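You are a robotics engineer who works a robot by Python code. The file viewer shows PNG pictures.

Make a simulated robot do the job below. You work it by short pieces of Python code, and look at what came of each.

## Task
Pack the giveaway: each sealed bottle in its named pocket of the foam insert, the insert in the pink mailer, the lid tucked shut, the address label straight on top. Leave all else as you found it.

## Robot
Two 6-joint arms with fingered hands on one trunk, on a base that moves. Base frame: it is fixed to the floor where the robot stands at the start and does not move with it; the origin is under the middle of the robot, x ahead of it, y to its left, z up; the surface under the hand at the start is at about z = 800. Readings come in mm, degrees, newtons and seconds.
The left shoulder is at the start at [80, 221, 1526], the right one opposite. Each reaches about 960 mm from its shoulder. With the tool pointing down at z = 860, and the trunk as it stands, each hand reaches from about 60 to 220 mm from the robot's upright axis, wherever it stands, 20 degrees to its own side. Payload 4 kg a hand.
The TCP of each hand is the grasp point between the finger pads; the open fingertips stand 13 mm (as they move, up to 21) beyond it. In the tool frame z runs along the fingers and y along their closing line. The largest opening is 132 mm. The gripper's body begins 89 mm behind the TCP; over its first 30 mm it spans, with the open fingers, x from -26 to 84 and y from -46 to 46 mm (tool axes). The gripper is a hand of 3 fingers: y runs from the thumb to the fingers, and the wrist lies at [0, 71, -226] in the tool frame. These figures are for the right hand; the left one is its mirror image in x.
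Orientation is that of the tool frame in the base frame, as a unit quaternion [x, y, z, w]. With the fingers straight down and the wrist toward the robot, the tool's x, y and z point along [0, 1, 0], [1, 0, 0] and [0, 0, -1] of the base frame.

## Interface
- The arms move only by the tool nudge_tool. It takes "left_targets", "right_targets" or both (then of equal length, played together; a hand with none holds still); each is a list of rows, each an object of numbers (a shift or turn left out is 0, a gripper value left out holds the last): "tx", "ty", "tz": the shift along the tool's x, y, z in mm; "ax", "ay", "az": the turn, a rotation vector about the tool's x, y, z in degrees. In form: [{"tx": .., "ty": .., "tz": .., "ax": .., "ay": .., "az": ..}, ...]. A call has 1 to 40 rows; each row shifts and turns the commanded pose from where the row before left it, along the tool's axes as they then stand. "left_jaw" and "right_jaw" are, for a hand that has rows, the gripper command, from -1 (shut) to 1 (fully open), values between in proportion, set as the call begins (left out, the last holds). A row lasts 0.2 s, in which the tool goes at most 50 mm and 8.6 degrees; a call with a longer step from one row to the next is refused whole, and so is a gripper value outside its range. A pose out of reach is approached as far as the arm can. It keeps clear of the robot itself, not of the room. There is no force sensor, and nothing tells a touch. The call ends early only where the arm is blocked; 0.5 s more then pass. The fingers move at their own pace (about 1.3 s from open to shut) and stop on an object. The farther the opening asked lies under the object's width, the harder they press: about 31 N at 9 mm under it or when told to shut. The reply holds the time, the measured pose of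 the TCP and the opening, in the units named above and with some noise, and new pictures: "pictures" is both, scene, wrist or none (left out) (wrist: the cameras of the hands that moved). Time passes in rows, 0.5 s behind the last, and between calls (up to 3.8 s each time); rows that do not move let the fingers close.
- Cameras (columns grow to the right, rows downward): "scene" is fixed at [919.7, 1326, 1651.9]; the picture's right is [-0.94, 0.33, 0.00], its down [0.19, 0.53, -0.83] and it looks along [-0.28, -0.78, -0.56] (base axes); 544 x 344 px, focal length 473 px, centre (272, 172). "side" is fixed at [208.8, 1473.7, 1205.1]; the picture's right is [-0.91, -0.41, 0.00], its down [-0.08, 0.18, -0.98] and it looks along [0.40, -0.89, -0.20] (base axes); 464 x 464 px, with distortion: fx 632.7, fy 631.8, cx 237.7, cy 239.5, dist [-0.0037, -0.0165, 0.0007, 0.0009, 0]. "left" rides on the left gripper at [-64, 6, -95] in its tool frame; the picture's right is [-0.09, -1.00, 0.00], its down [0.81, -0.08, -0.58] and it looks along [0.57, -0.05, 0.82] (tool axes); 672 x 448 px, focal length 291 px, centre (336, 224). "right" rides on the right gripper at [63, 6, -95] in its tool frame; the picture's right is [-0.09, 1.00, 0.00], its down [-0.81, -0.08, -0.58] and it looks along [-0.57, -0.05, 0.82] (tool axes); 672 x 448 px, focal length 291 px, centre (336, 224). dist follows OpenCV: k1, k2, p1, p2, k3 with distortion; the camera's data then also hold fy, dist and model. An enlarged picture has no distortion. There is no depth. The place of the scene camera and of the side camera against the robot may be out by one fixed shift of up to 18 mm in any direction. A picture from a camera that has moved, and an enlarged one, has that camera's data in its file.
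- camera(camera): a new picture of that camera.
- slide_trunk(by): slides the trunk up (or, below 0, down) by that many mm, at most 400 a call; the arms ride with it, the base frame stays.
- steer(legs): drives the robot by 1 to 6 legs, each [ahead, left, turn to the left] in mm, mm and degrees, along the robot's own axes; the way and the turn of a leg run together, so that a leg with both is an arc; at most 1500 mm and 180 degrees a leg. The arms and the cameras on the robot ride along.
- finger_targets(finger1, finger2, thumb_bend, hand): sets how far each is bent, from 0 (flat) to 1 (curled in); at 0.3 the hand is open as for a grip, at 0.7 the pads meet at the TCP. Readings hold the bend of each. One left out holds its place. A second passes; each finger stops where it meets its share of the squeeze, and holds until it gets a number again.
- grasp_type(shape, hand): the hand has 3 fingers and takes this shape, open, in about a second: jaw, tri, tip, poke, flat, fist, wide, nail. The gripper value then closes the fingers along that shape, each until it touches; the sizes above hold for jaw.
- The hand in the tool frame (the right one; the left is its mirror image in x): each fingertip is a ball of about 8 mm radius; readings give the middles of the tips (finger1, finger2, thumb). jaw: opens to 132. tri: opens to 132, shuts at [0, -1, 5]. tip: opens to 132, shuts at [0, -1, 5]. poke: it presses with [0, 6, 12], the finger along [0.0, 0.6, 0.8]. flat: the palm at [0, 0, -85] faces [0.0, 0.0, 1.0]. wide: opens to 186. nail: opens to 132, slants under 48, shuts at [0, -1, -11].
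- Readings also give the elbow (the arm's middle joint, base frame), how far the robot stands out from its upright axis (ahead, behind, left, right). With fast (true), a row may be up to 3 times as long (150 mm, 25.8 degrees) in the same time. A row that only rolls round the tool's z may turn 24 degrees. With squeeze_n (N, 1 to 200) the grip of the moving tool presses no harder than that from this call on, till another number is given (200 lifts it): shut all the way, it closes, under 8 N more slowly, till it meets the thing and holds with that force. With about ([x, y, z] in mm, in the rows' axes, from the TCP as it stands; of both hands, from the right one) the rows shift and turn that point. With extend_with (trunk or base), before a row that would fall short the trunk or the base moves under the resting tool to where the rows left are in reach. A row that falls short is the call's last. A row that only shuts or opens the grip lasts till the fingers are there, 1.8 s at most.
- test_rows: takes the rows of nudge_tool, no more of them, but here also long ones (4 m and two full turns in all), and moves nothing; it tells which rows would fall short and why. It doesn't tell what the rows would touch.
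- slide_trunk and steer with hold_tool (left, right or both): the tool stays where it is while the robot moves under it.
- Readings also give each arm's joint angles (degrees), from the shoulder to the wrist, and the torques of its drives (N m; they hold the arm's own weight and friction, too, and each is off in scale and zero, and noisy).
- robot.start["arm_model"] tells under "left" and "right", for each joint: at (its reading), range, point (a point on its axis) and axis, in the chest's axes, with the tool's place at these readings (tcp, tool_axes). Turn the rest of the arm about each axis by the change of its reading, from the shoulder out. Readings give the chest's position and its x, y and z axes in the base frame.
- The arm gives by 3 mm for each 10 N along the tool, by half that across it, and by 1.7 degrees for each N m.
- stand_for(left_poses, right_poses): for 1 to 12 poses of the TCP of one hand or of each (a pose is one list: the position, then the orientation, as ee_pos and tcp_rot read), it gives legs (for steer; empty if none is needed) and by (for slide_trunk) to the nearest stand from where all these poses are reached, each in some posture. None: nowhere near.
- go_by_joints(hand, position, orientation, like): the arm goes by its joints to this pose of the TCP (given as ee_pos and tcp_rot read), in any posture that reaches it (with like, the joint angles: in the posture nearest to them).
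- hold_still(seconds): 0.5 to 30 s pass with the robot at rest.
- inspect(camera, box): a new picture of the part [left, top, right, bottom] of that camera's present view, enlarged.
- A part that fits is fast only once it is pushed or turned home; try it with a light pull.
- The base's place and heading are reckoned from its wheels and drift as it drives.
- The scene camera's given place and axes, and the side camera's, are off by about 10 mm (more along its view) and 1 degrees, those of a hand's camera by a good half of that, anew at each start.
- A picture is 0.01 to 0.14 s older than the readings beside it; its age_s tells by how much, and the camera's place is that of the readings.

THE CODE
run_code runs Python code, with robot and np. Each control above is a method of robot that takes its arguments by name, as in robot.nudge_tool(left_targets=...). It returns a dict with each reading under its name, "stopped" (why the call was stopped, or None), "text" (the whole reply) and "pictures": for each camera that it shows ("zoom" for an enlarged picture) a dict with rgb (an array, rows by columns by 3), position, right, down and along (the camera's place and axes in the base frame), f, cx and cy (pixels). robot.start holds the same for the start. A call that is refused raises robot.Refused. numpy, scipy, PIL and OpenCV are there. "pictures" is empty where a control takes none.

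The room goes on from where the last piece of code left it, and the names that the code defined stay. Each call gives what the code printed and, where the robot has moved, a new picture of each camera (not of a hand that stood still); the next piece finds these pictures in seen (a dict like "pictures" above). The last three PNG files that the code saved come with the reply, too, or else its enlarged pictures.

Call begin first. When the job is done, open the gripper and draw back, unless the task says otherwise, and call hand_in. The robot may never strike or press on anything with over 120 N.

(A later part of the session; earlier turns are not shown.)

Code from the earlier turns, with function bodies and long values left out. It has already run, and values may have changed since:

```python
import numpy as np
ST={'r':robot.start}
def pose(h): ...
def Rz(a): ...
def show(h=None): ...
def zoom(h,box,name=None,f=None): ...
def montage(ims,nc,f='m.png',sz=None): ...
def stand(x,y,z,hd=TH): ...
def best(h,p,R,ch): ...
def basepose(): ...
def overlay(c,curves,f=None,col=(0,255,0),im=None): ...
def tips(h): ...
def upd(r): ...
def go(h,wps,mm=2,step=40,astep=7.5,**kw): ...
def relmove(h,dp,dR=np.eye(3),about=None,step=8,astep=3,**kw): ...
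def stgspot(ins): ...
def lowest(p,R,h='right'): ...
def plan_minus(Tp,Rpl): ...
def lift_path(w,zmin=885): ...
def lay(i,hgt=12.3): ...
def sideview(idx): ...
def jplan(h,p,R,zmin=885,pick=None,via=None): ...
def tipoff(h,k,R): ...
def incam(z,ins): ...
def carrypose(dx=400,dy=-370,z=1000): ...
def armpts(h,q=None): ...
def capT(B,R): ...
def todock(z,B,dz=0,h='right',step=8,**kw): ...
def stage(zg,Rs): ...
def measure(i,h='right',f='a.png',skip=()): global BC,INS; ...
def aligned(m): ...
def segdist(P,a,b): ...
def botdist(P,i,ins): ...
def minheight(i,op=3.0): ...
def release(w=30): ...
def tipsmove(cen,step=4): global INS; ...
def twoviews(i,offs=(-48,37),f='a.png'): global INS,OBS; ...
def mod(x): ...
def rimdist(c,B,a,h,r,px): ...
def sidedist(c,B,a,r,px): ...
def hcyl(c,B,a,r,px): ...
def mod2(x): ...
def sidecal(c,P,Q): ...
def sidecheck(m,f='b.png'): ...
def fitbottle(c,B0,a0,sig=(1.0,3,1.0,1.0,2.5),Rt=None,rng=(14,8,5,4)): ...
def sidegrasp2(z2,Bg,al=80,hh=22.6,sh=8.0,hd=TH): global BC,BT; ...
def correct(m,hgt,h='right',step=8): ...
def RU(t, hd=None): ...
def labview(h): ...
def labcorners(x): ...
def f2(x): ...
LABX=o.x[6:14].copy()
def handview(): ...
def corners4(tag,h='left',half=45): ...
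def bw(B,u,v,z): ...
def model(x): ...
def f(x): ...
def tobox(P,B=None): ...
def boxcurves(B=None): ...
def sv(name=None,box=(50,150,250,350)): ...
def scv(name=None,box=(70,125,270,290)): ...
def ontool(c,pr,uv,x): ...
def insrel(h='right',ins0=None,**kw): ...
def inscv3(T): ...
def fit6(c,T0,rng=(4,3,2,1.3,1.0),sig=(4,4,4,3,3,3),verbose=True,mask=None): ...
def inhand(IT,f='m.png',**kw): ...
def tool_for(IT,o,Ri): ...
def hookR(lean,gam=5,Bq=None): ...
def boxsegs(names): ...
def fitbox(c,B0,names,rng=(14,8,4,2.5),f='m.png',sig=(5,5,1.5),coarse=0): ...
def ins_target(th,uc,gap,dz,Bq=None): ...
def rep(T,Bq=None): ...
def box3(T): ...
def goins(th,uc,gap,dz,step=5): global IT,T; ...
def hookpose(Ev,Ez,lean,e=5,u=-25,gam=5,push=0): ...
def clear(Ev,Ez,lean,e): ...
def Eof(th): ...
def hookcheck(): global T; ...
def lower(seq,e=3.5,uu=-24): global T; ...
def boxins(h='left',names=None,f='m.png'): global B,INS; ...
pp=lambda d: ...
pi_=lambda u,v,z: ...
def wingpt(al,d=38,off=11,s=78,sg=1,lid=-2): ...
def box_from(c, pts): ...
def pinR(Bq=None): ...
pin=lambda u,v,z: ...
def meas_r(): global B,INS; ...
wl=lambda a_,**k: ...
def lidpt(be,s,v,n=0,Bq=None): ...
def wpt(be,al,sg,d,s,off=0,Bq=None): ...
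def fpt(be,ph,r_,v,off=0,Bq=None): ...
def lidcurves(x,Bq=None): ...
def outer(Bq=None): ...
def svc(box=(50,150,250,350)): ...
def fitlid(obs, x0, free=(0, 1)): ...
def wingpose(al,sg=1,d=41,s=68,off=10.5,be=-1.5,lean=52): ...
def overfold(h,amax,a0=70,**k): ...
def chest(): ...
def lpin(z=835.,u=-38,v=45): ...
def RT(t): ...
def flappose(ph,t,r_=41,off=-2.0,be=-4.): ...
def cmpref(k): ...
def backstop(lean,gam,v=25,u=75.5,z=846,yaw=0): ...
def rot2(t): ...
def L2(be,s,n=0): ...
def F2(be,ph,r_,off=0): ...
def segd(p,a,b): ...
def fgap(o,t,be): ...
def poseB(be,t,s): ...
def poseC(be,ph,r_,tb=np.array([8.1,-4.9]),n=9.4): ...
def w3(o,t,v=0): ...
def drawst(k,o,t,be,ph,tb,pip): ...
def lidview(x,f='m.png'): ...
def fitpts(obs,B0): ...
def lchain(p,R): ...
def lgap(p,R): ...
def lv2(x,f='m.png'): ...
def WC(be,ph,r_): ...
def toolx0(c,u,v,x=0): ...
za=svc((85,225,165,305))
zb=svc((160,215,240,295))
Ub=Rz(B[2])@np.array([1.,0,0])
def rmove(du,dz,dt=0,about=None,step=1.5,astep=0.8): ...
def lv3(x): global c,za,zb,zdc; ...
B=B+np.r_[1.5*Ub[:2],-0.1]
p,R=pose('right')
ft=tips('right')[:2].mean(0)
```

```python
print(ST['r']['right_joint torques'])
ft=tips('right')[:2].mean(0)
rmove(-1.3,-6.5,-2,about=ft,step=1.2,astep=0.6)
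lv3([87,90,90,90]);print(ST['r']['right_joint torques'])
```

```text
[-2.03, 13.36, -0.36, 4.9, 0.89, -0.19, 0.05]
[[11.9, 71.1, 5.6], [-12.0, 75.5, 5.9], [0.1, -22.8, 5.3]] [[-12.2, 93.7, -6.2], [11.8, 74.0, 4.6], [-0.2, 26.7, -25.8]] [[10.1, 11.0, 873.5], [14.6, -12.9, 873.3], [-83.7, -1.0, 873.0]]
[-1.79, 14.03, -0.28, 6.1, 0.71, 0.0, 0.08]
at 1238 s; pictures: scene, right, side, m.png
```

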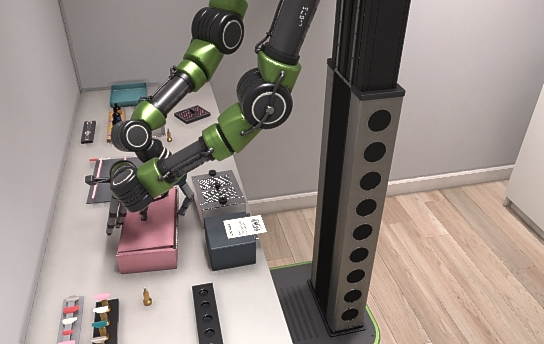

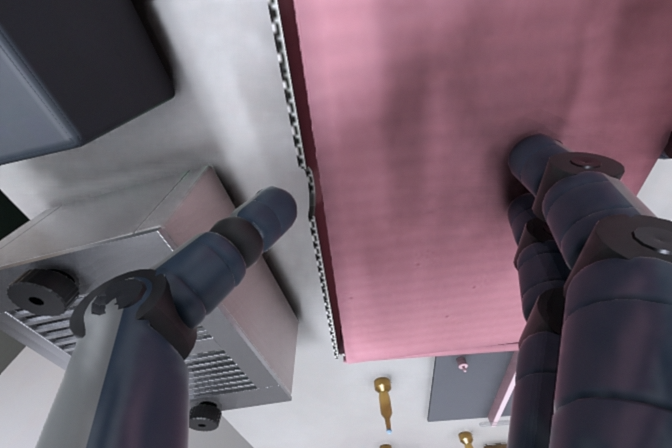

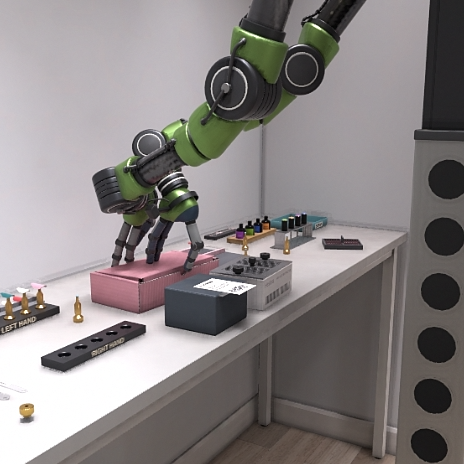

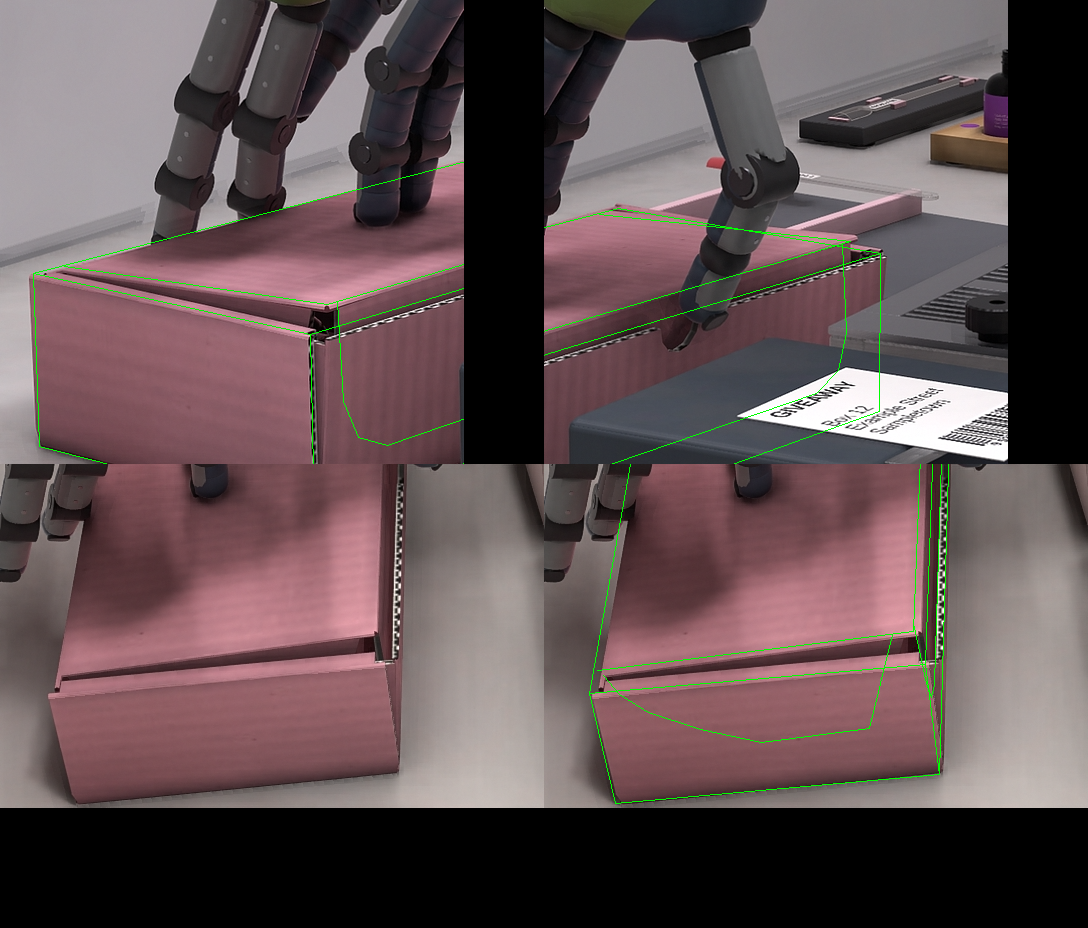

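```python
ft=tips('right')[:2].mean(0)
rmove(-0.6,-3.6,-1.2,about=ft,step=1.0,astep=0.6)
lv3([90,90,90,86]);print(ST['r']['right_joint torques'])
```

```text
[[11.9, 69.7, 6.5], [-12.7, 76.3, 5.3], [0.1, -22.8, 5.3]] [[-12.2, 93.7, -6.2], [11.8, 69.1, 4.9], [-0.2, 26.7, -25.8]] [[7.9, 12.0, 869.8], [14.5, -12.6, 870.9], [-84.6, 0.1, 872.3]]
[-2.24, 14.7, -0.55, 5.5, 0.71, -0.2, 0.11]
at 1240 s; pictures: scene, side, m.png
```

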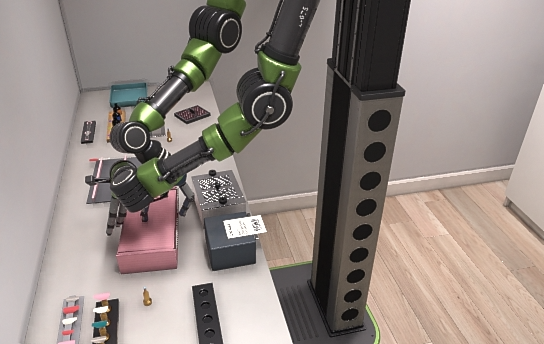

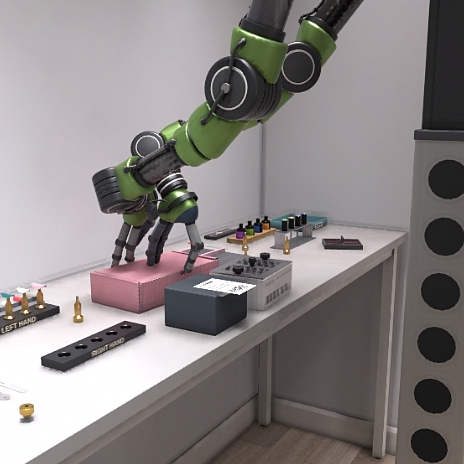

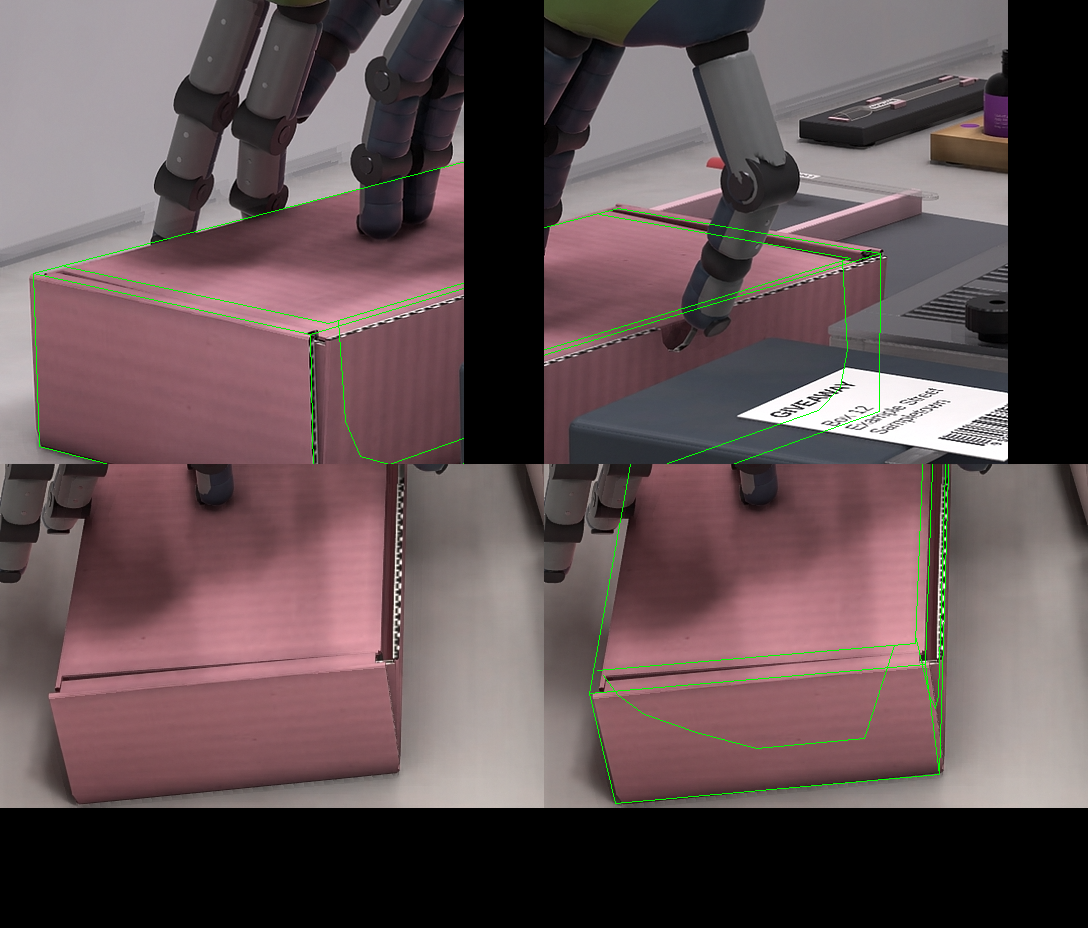

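```python
rmove(0,7,0,step=1.0)
upd(robot.hold_still(seconds=1.5))
lv3([90,90,90,86]);print(ST['r']['right_joint torques'])
```

```text
[[11.9, 72.9, 5.1], [-12.1, 74.9, 6.0], [0.5, -22.2, 3.5]] [[-12.2, 93.7, -6.2], [11.9, 71.7, 5.4], [-0.2, 26.7, -25.8]] [[10.4, 10.9, 875.4], [12.4, -13.1, 874.5], [-84.7, -0.7, 879.1]]
[-1.95, 15.62, -0.4, 6.76, 0.41, 0.09, 0.21]
at 1244 s; pictures: scene, right, side, m.png
```

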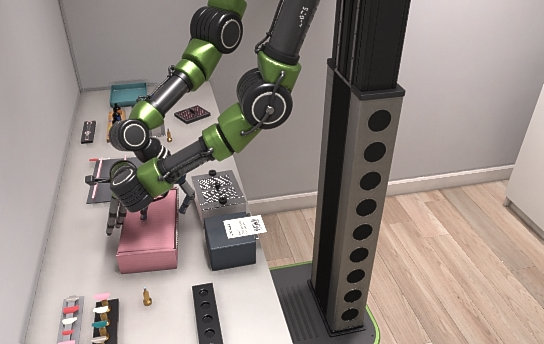

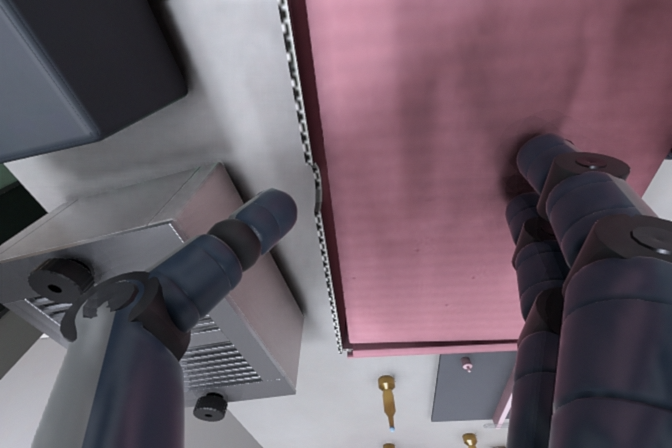

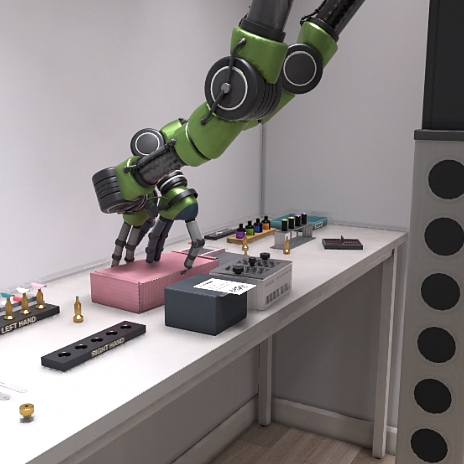

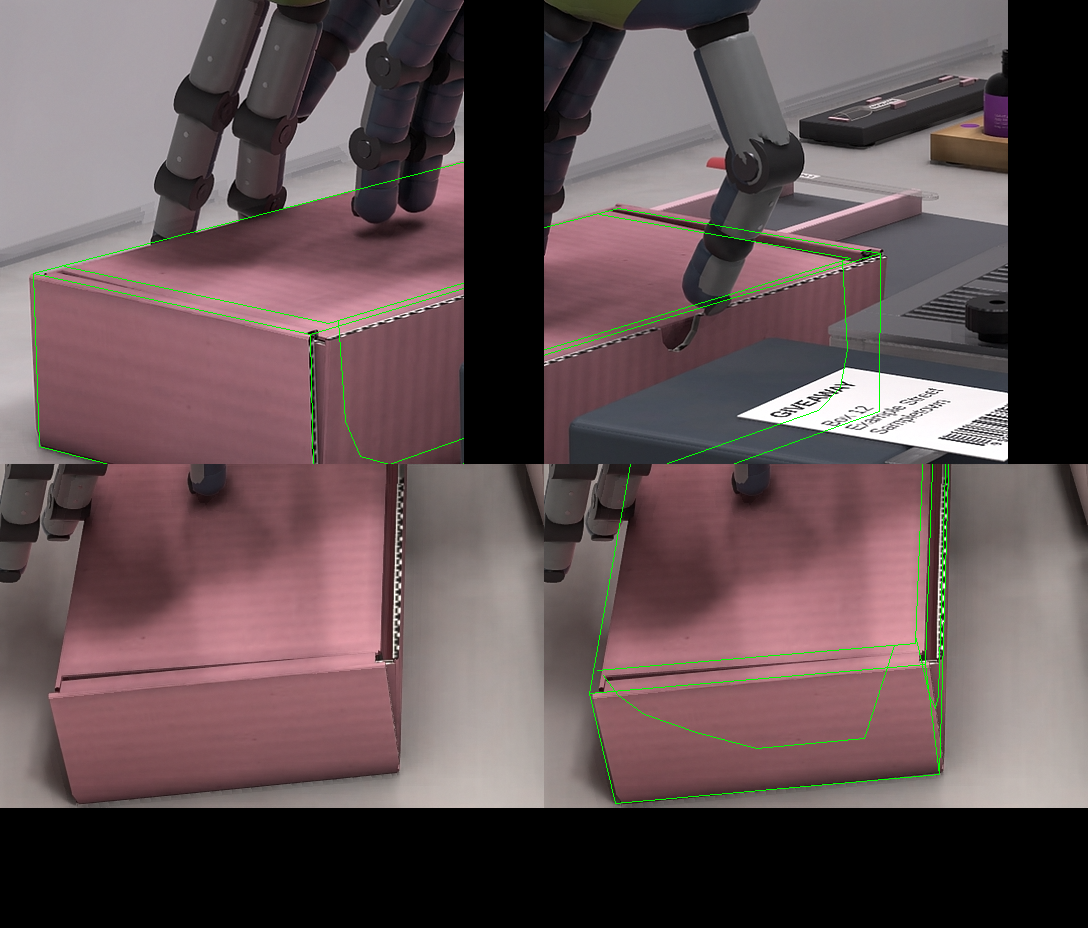

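```python
rmove(0,25,0,step=6)
upd(robot.hold_still(seconds=0.5))
z1=zoom('side',[120,265,170,315]);z2=zoom('scene',[160,240,200,275]);z3=zoom('right',[280,280,400,360]);z4=zoom('side',[195,240,235,280])
montage([overlay(z,[]) for z in (z1,z2,z3,z4)],2,'m.png')
```

```text
at 1246 s; pictures: scene, right, side, m.png
```

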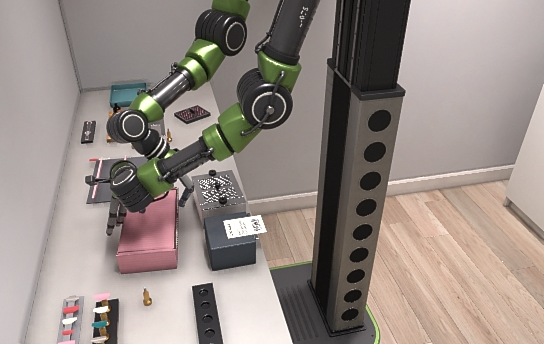

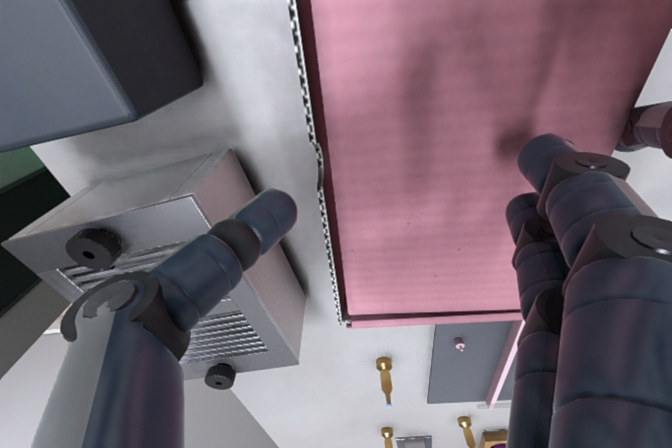

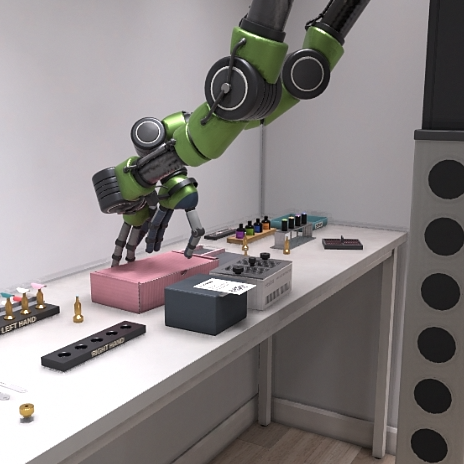

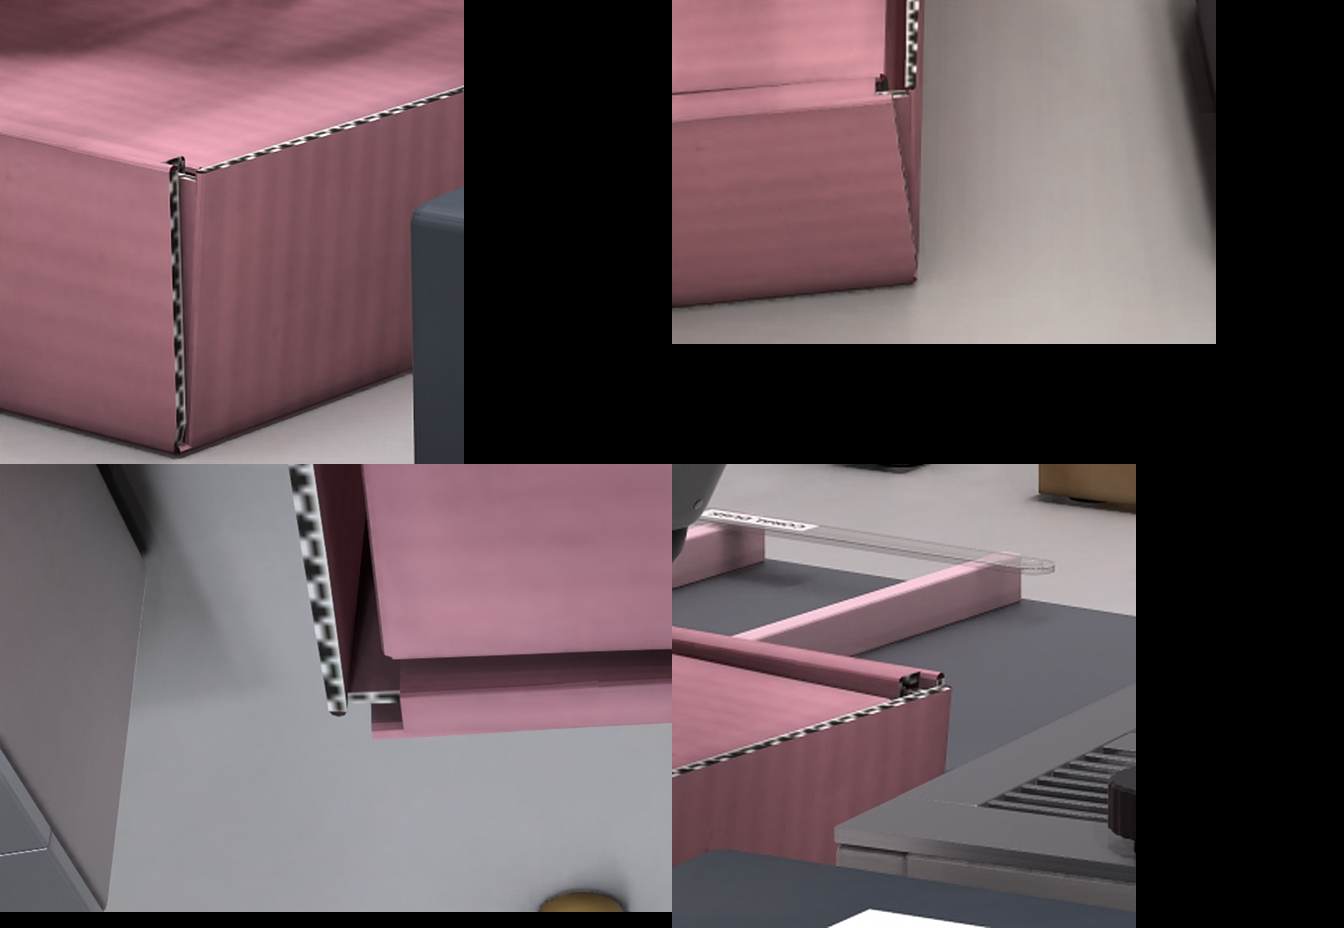

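```python
B=fitpts([(za,'BL',(30,276)),(za,'FL',(312,334)),(zb,'FR',(338,252))],B);B=np.array([B[0],337.8,B[2]])
Ub=Rz(B[2])@np.array([1.,0,0]);Vb=Rz(B[2])@np.array([0,1.,0])
TBq=np.array([-22.5,4.8]);t=12
wa=w3(np.array([-88,890])-rot2(t)@TBq,t,v=-18);wb=w3(np.array([-88,857.5])-rot2(t)@TBq,t,v=-18)
print([tobox(w[0]+w[1]@np.array([12,74,5.]),B).round(1) for w in (wa,wb)])
go('right',[wa,wb],step=5,astep=3)
lv3([90,90,90,86])
```

```text
[892.1 338.5 -11.1] [ 1.1 -0.5 -0.3  0.3 -0.8  0.9]
[array([  6.4,  -6. , 909.9]), array([  6.4,  -6. , 877.4])]
[[11.9, 72.9, 5.1], [-12.1, 74.9, 6.0], [0.5, -22.2, 3.5]] [[-12.2, 93.7, -6.2], [11.9, 66.4, 7.3], [-0.2, 26.7, -25.8]] [[3.3, -7.8, 878.8], [5.4, -31.8, 878.4], [-90.1, -19.0, 860.9]]
at 1250 s; pictures: scene, right, side, m.png
```

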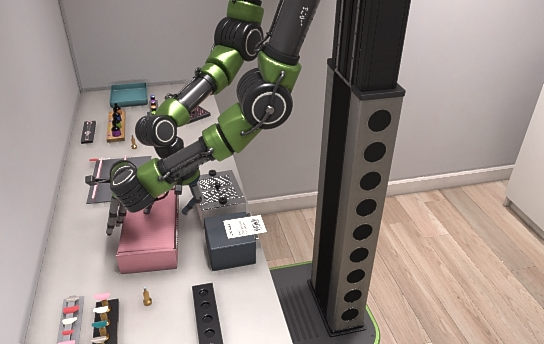

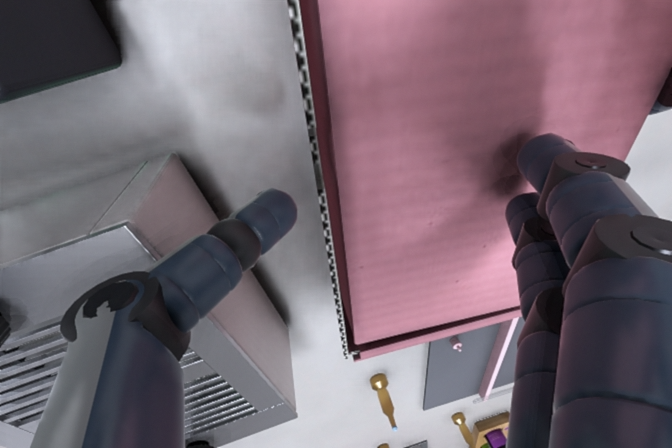

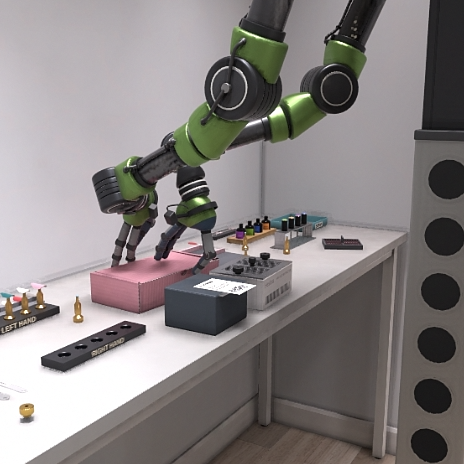

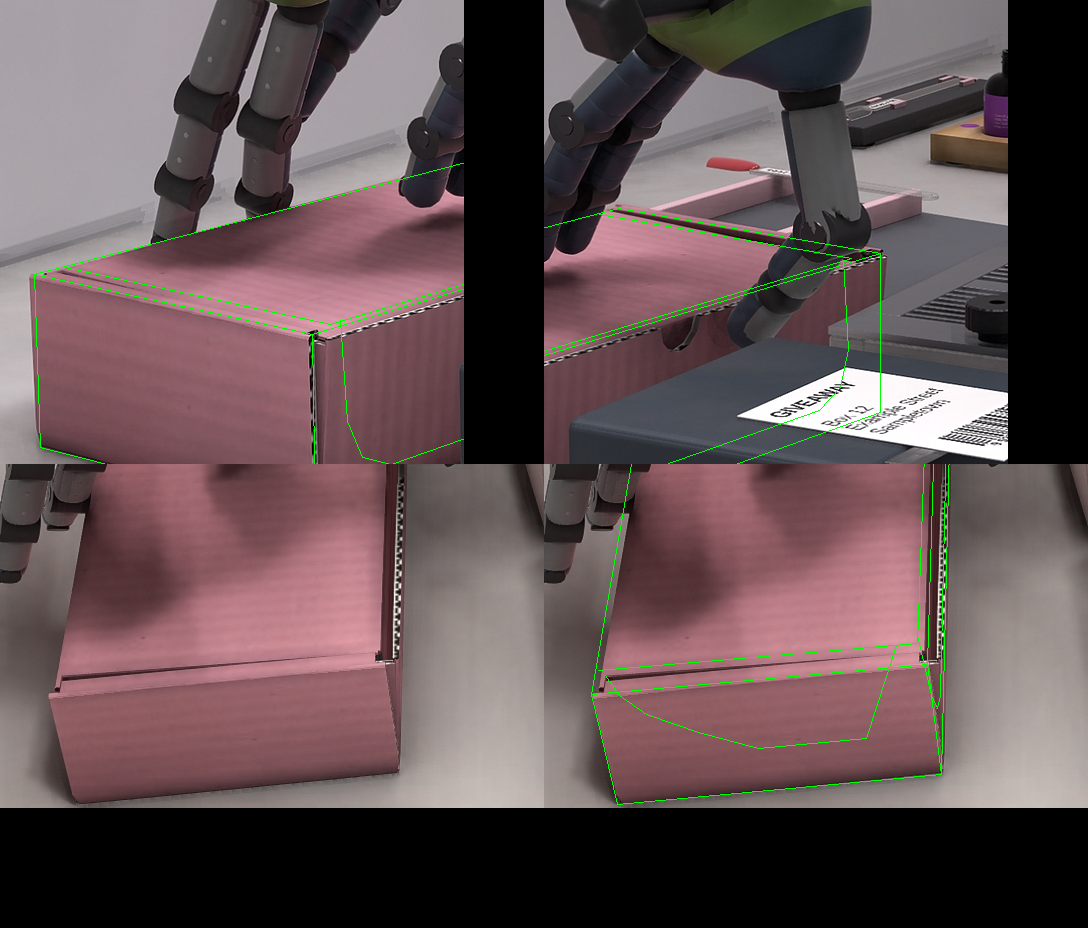

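```python
rmove(5,-3,0,step=2);rmove(10,0,0,step=1)
lv3([90,90,90,86]);print(ST['r']['right_joint torques'])
```

```text
[[11.9, 72.9, 5.1], [-12.1, 74.9, 6.0], [0.1, -23.2, 3.8]] [[-12.2, 93.7, -6.2], [12.4, 66.7, 5.7], [-0.2, 26.7, -25.8]] [[17.8, -8.8, 874.2], [19.9, -32.8, 873.9], [-76.6, -20.4, 855.8]]
[-0.91, 16.01, 0.02, 9.17, -0.09, 0.48, 0.16]
at 1254 s; pictures: scene, right, side, m.png
```

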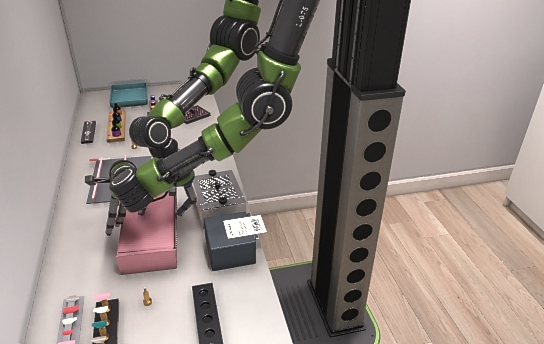

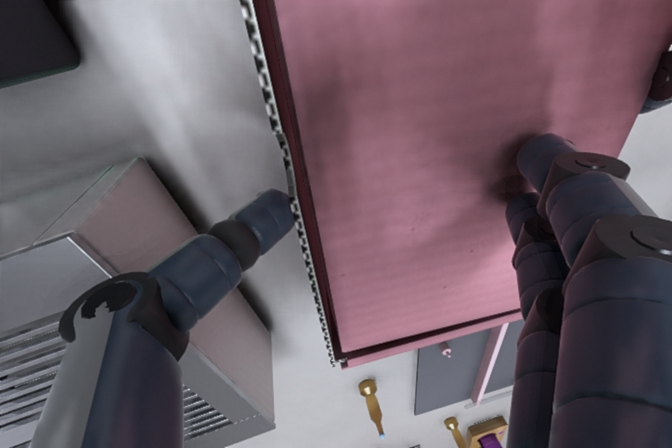

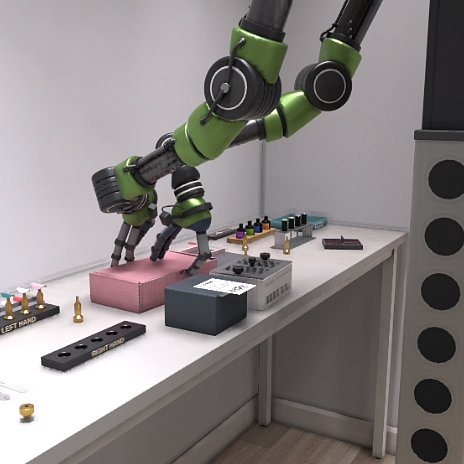

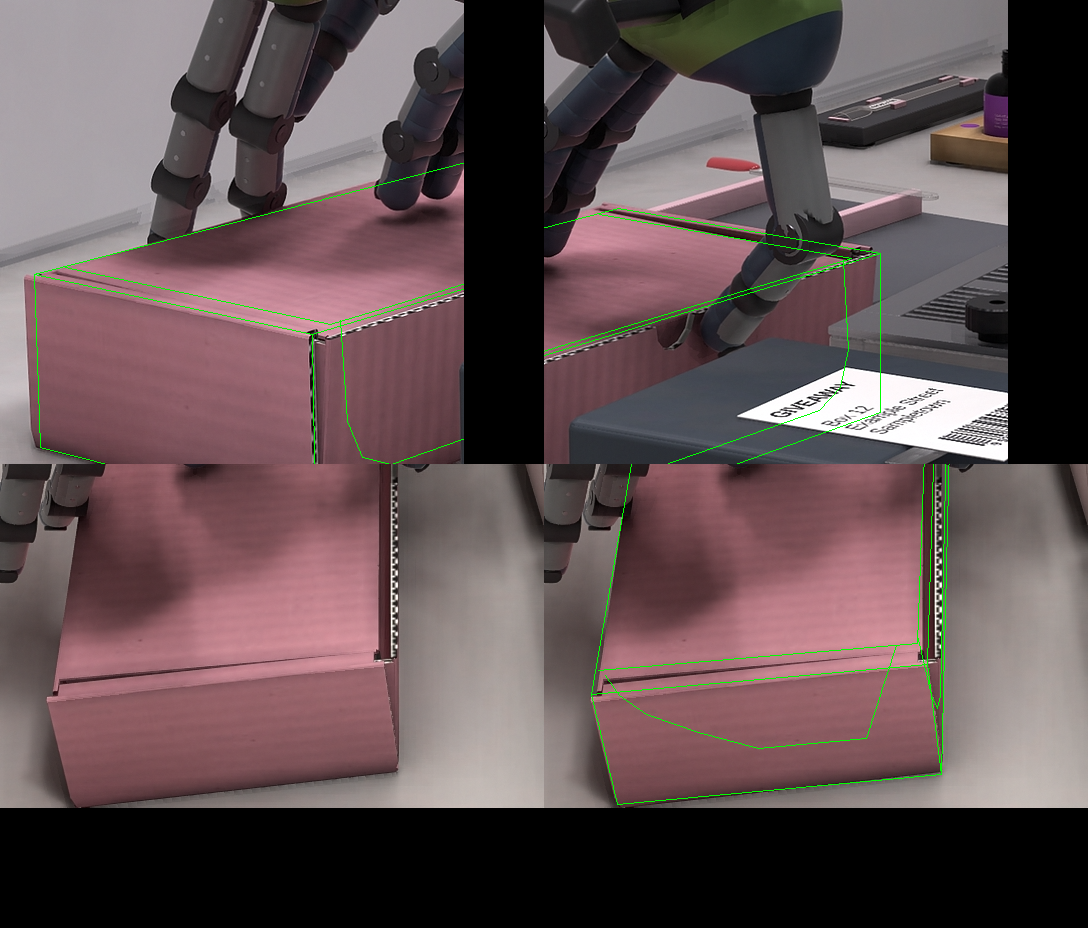

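```python
rmove(-4,0,0,step=2)
relmove('left',Ub*2,step=2);relmove('left',-Vb*23,step=5);relmove('left',-Ub*2.0,step=1)
print(lgap(*pose('left')))
rmove(4,0,0,step=1);print(ST['r']['right_joint torques'])
rmove(5,0,0,step=1)
lv3([90,90,90,86]);print(ST['r']['right_joint torques'],ST['r']['left_joint torques'])
```

```text
(np.float64(-1.3), array([ 73.8, -19.6, 868. ]))
[0.32, 15.35, -0.63, 8.15, -0.25, 0.57, 0.13]
[[11.9, 72.9, 5.1], [-12.1, 74.9, 6.0], [0.2, -26.5, 1.7]] [[-12.2, 93.7, -6.2], [12.2, 68.6, 4.4], [-0.2, 26.7, -25.8]] [[24.2, -7.6, 874.4], [26.3, -31.6, 874.0], [-73.8, -19.2, 857.4]]
[-1.07, 13.9, -0.24, 9.33, 0.23, 0.07, 0.33] [0.38, 11.12, 0.23, 3.95, 0.24, -0.5, 0.31]
at 1262 s; pictures: scene, right, left, side, m.png
```

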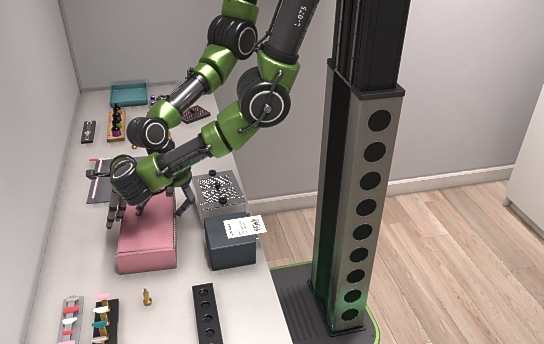

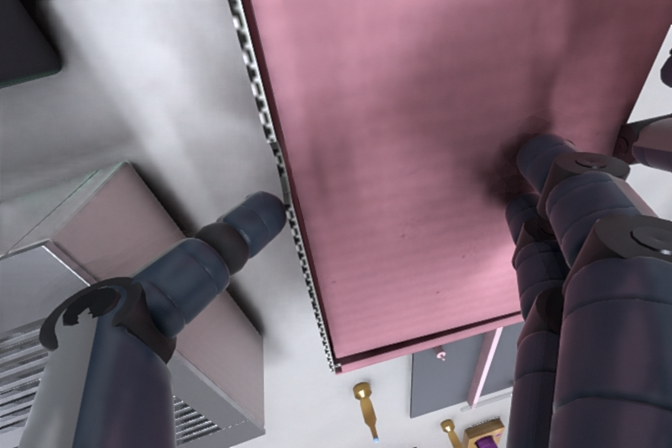

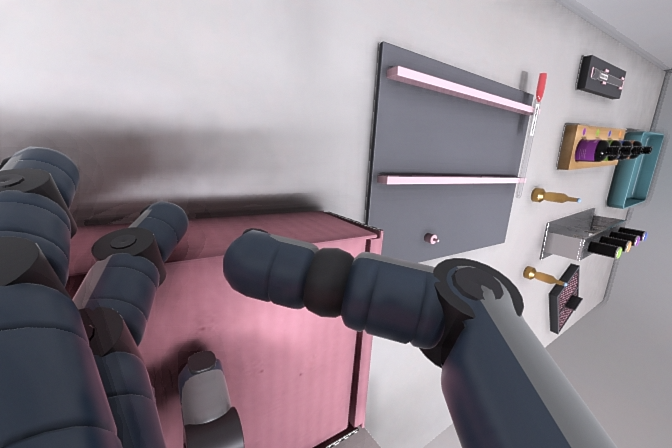

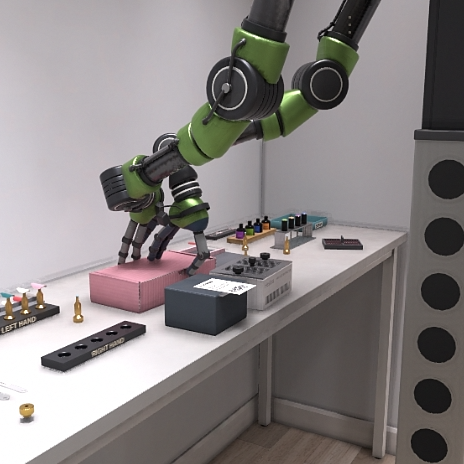

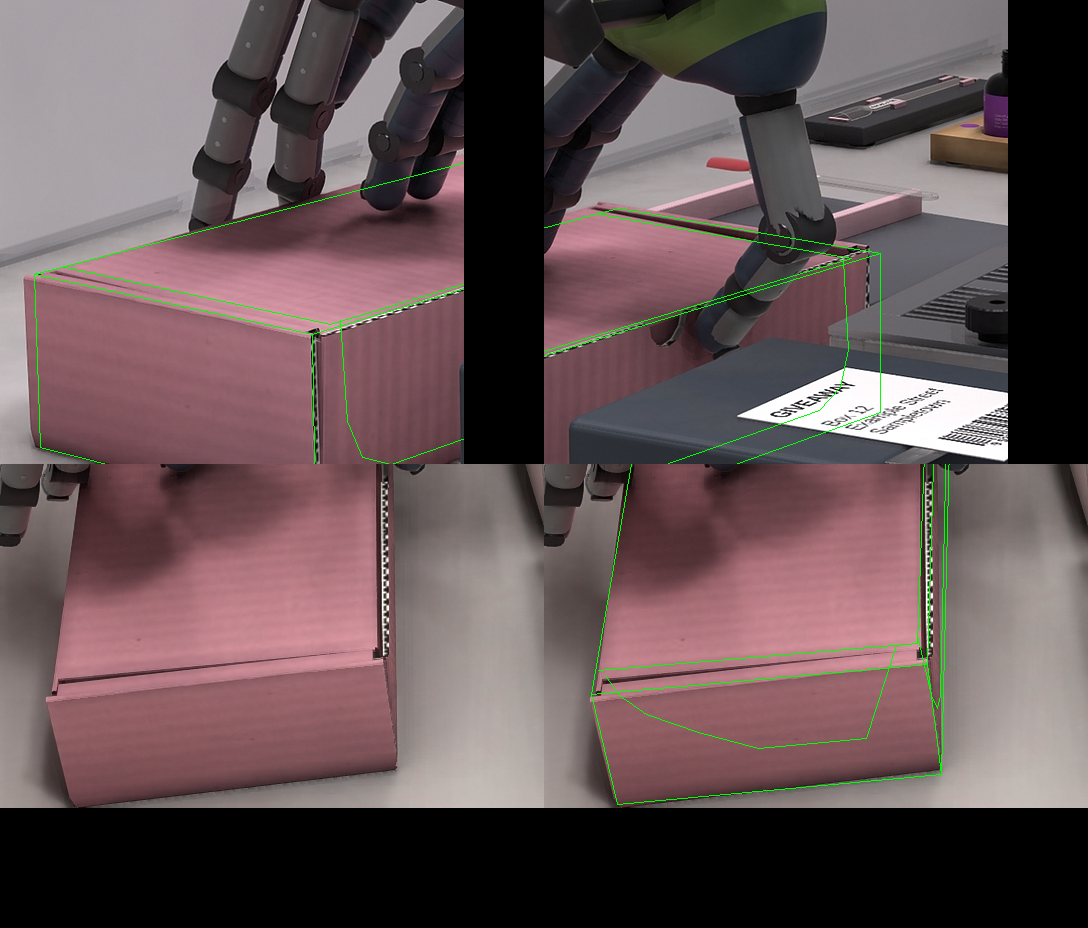

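```python
rmove(2,0,0,step=1);upd(robot.hold_still(seconds=1))
z2a=zoom('scene',[160,240,200,275])
rmove(-12,0,0,step=1.5);upd(robot.hold_still(seconds=1))
z1=zoom('side',[120,265,170,315]);z2=zoom('scene',[160,240,200,275]);z3=zoom('right',[280,310,400,390])
montage([overlay(z,[]) for z in (z2a,z2,z1,z3)],2,'m.png')
```

```text
at 1269 s; pictures: scene, right, side, m.png
```

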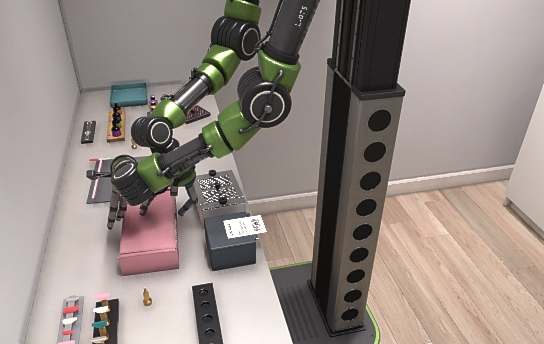

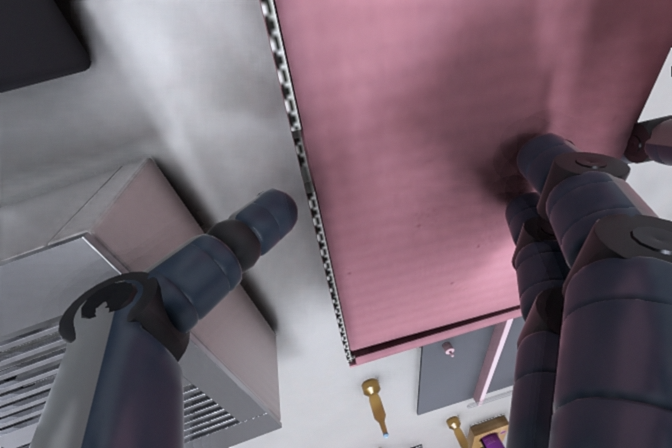

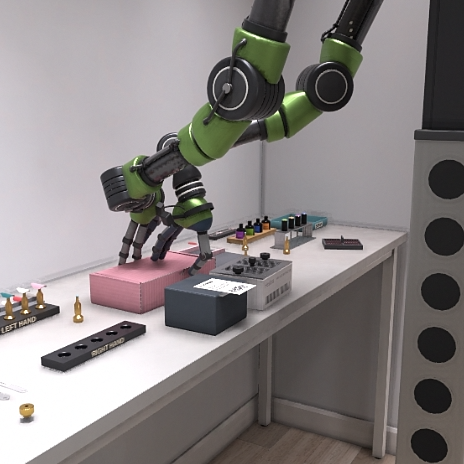

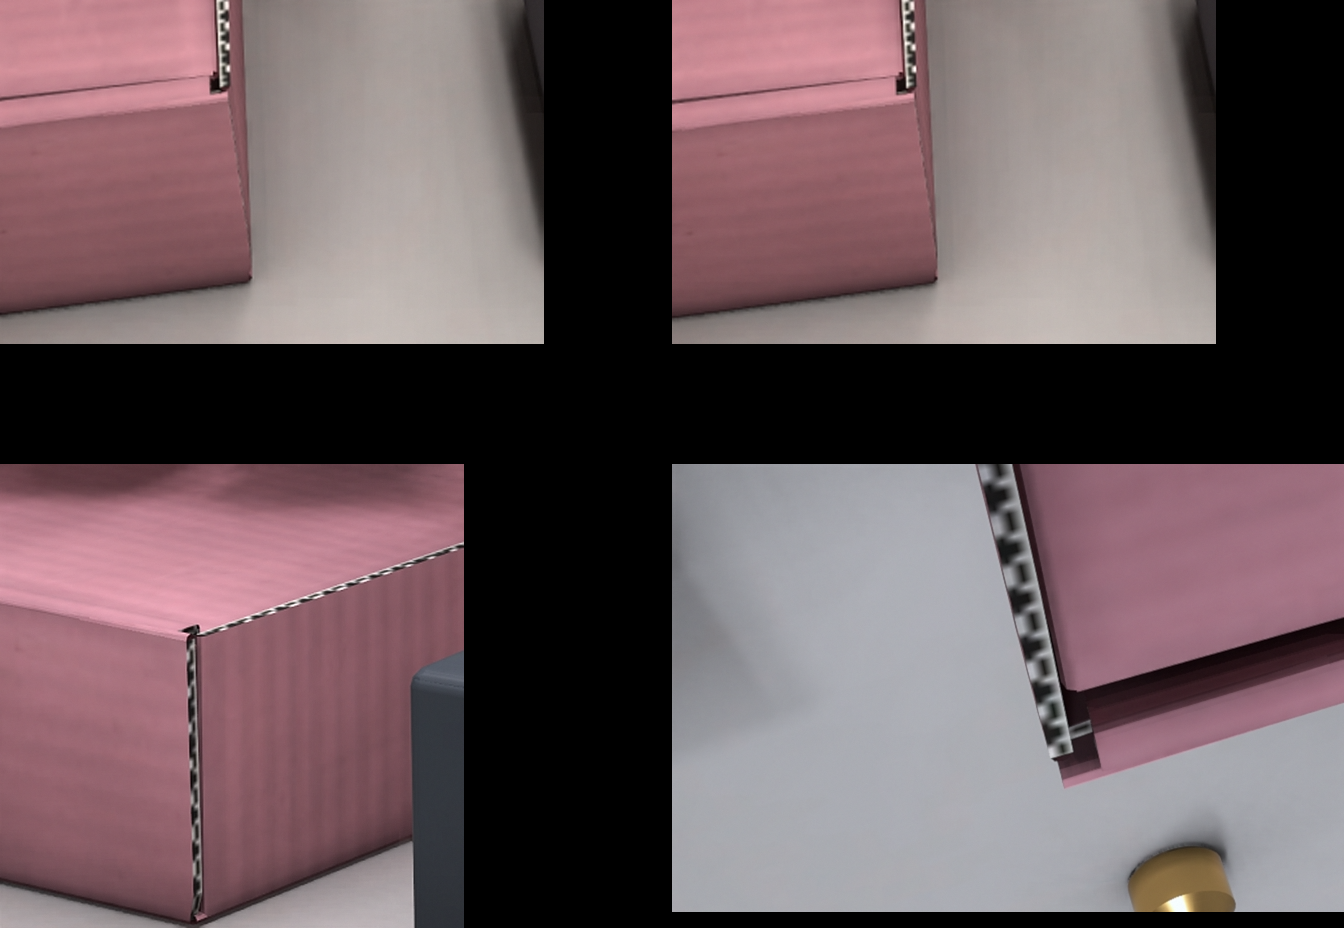

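```python
rmove(-2,70,0,step=10)
relmove('left',Ub*8,step=3);relmove('left',Ub*4+Vb*30+np.array([0,0,70]),step=12)
upd(robot.hold_still(seconds=1));show();print(basepose(),chest())
print(LABX)
```

```text
MSG: right hand out of reach, approached as far as the arm can: row 7 (row 7: the arm would meet the other arm; short by 8.0 mm and 0.0 degrees)
left [982.7 272.8 966.7] z [0.274, -0.553, -0.787] y [0.157, 0.833, -0.531] w 55.9 q [0.1, 8.7, 0.0, 68.9, 77.3, -75.2, 61.6]
right [830.2 329.9 917. ] z [0.204, -0.041, -0.978] y [0.959, -0.191, 0.208] w 81.6 q [-40.8, 14.7, 0.0, 68.6, 20.2, -102.7, 47.4]
[408.2 284.7  -5.7] (array([ 413.9,  287.2, 1583.7]), array([[ 1. ,  0.1,  0. ],
       [-0.1,  1. ,  0. ],
       [-0. , -0. ,  1. ]]))
[676.5 465.9 874.8  -4.8  95.4  66.5  -0.1   0.1]
at 1275 s; pictures: scene, right, left, side
```

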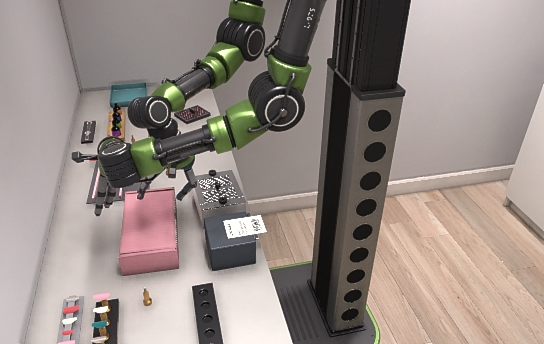

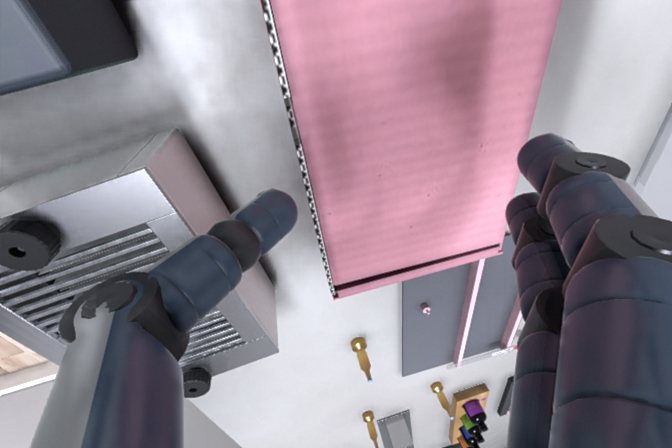

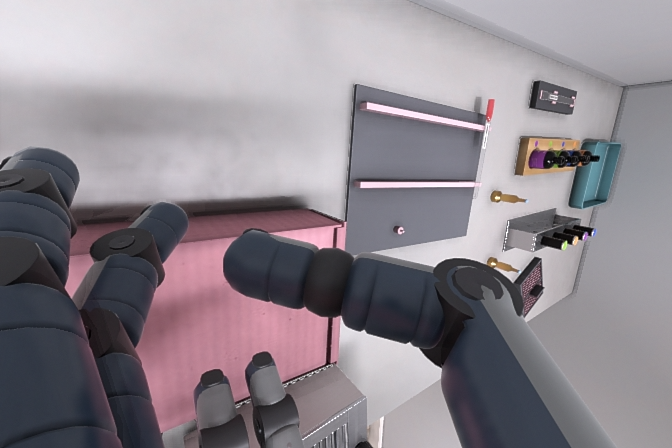

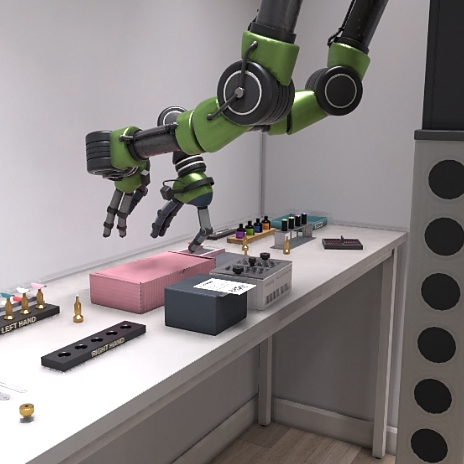

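```python
go('left',[(bw(B,70,100,1000),hookR(28,22)),(bw(B,0,190,1020),hookR(20,22))],step=25,astep=4)
p,R=pose('right');go('right',[(p+[0,-40,90],R)],step=20)
for h in ('right','left'):
  for bx,by in ((100,350),(100,450),(100,550),(200,250),(200,350),(200,450),(200,550),(300,450),(300,550)):
    for cz in (1450,1580):
        ch=stand(bx,by,cz);out=[]
        for p,R in ((np.array([640,468,875.]),RU(90,-4.8)),(np.array([640,468,875.]),RU(70,-4.8)),(bw(B,-35,0,900),RU(55,B[2]))):
            b=best(h,p,R,ch);out.append(b[0] if b else None)
        print(h,bx,by,cz,out)
```

```text
right hand would fall short: row 4, 5 (row 4: joint 5 at its end (1 is at the shoulder); short by 8.0 mm and 0.0 degrees; no clear posture reaches the last pose from here; it does with the base -71.0 mm ahead and -71.0 to the left; it does with the tool turned by [14.0, -3.0, 3.0] degrees about the base axes; with extend_with the robot looks for a place from which the rows are in reach)
right fingertips at the last pose, as now bent (base frame): [[905.0, 288.0, 1018.0], [901.0, 264.0, 1017.0], [810.0, 294.0, 999.0]]
  wp [ 830.1  290.2 1007. ] q [ -36.4   10.8    0.    89.    21.1 -115.    49.3] err 25.3 margin 0.0
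Traceback (most recent call last):
  File "code265", line 2, in <module>
    p,R=pose('right');go('right',[(p+[0,-40,90],R)],step=20)
                      ~~^^^^^^^^^^^^^^^^^^^^^^^^^^^^^^^^^^^^
  File "code36", line 7, in go
    print(t);chk(h,wps);raise RuntimeError('path check failed')
                        ^^^^^^^^^^^^^^^^^^^^^^^^^^^^^^^^^^^^^^^
RuntimeError: path check failed
at 1277 s; pictures: scene, left, side
```

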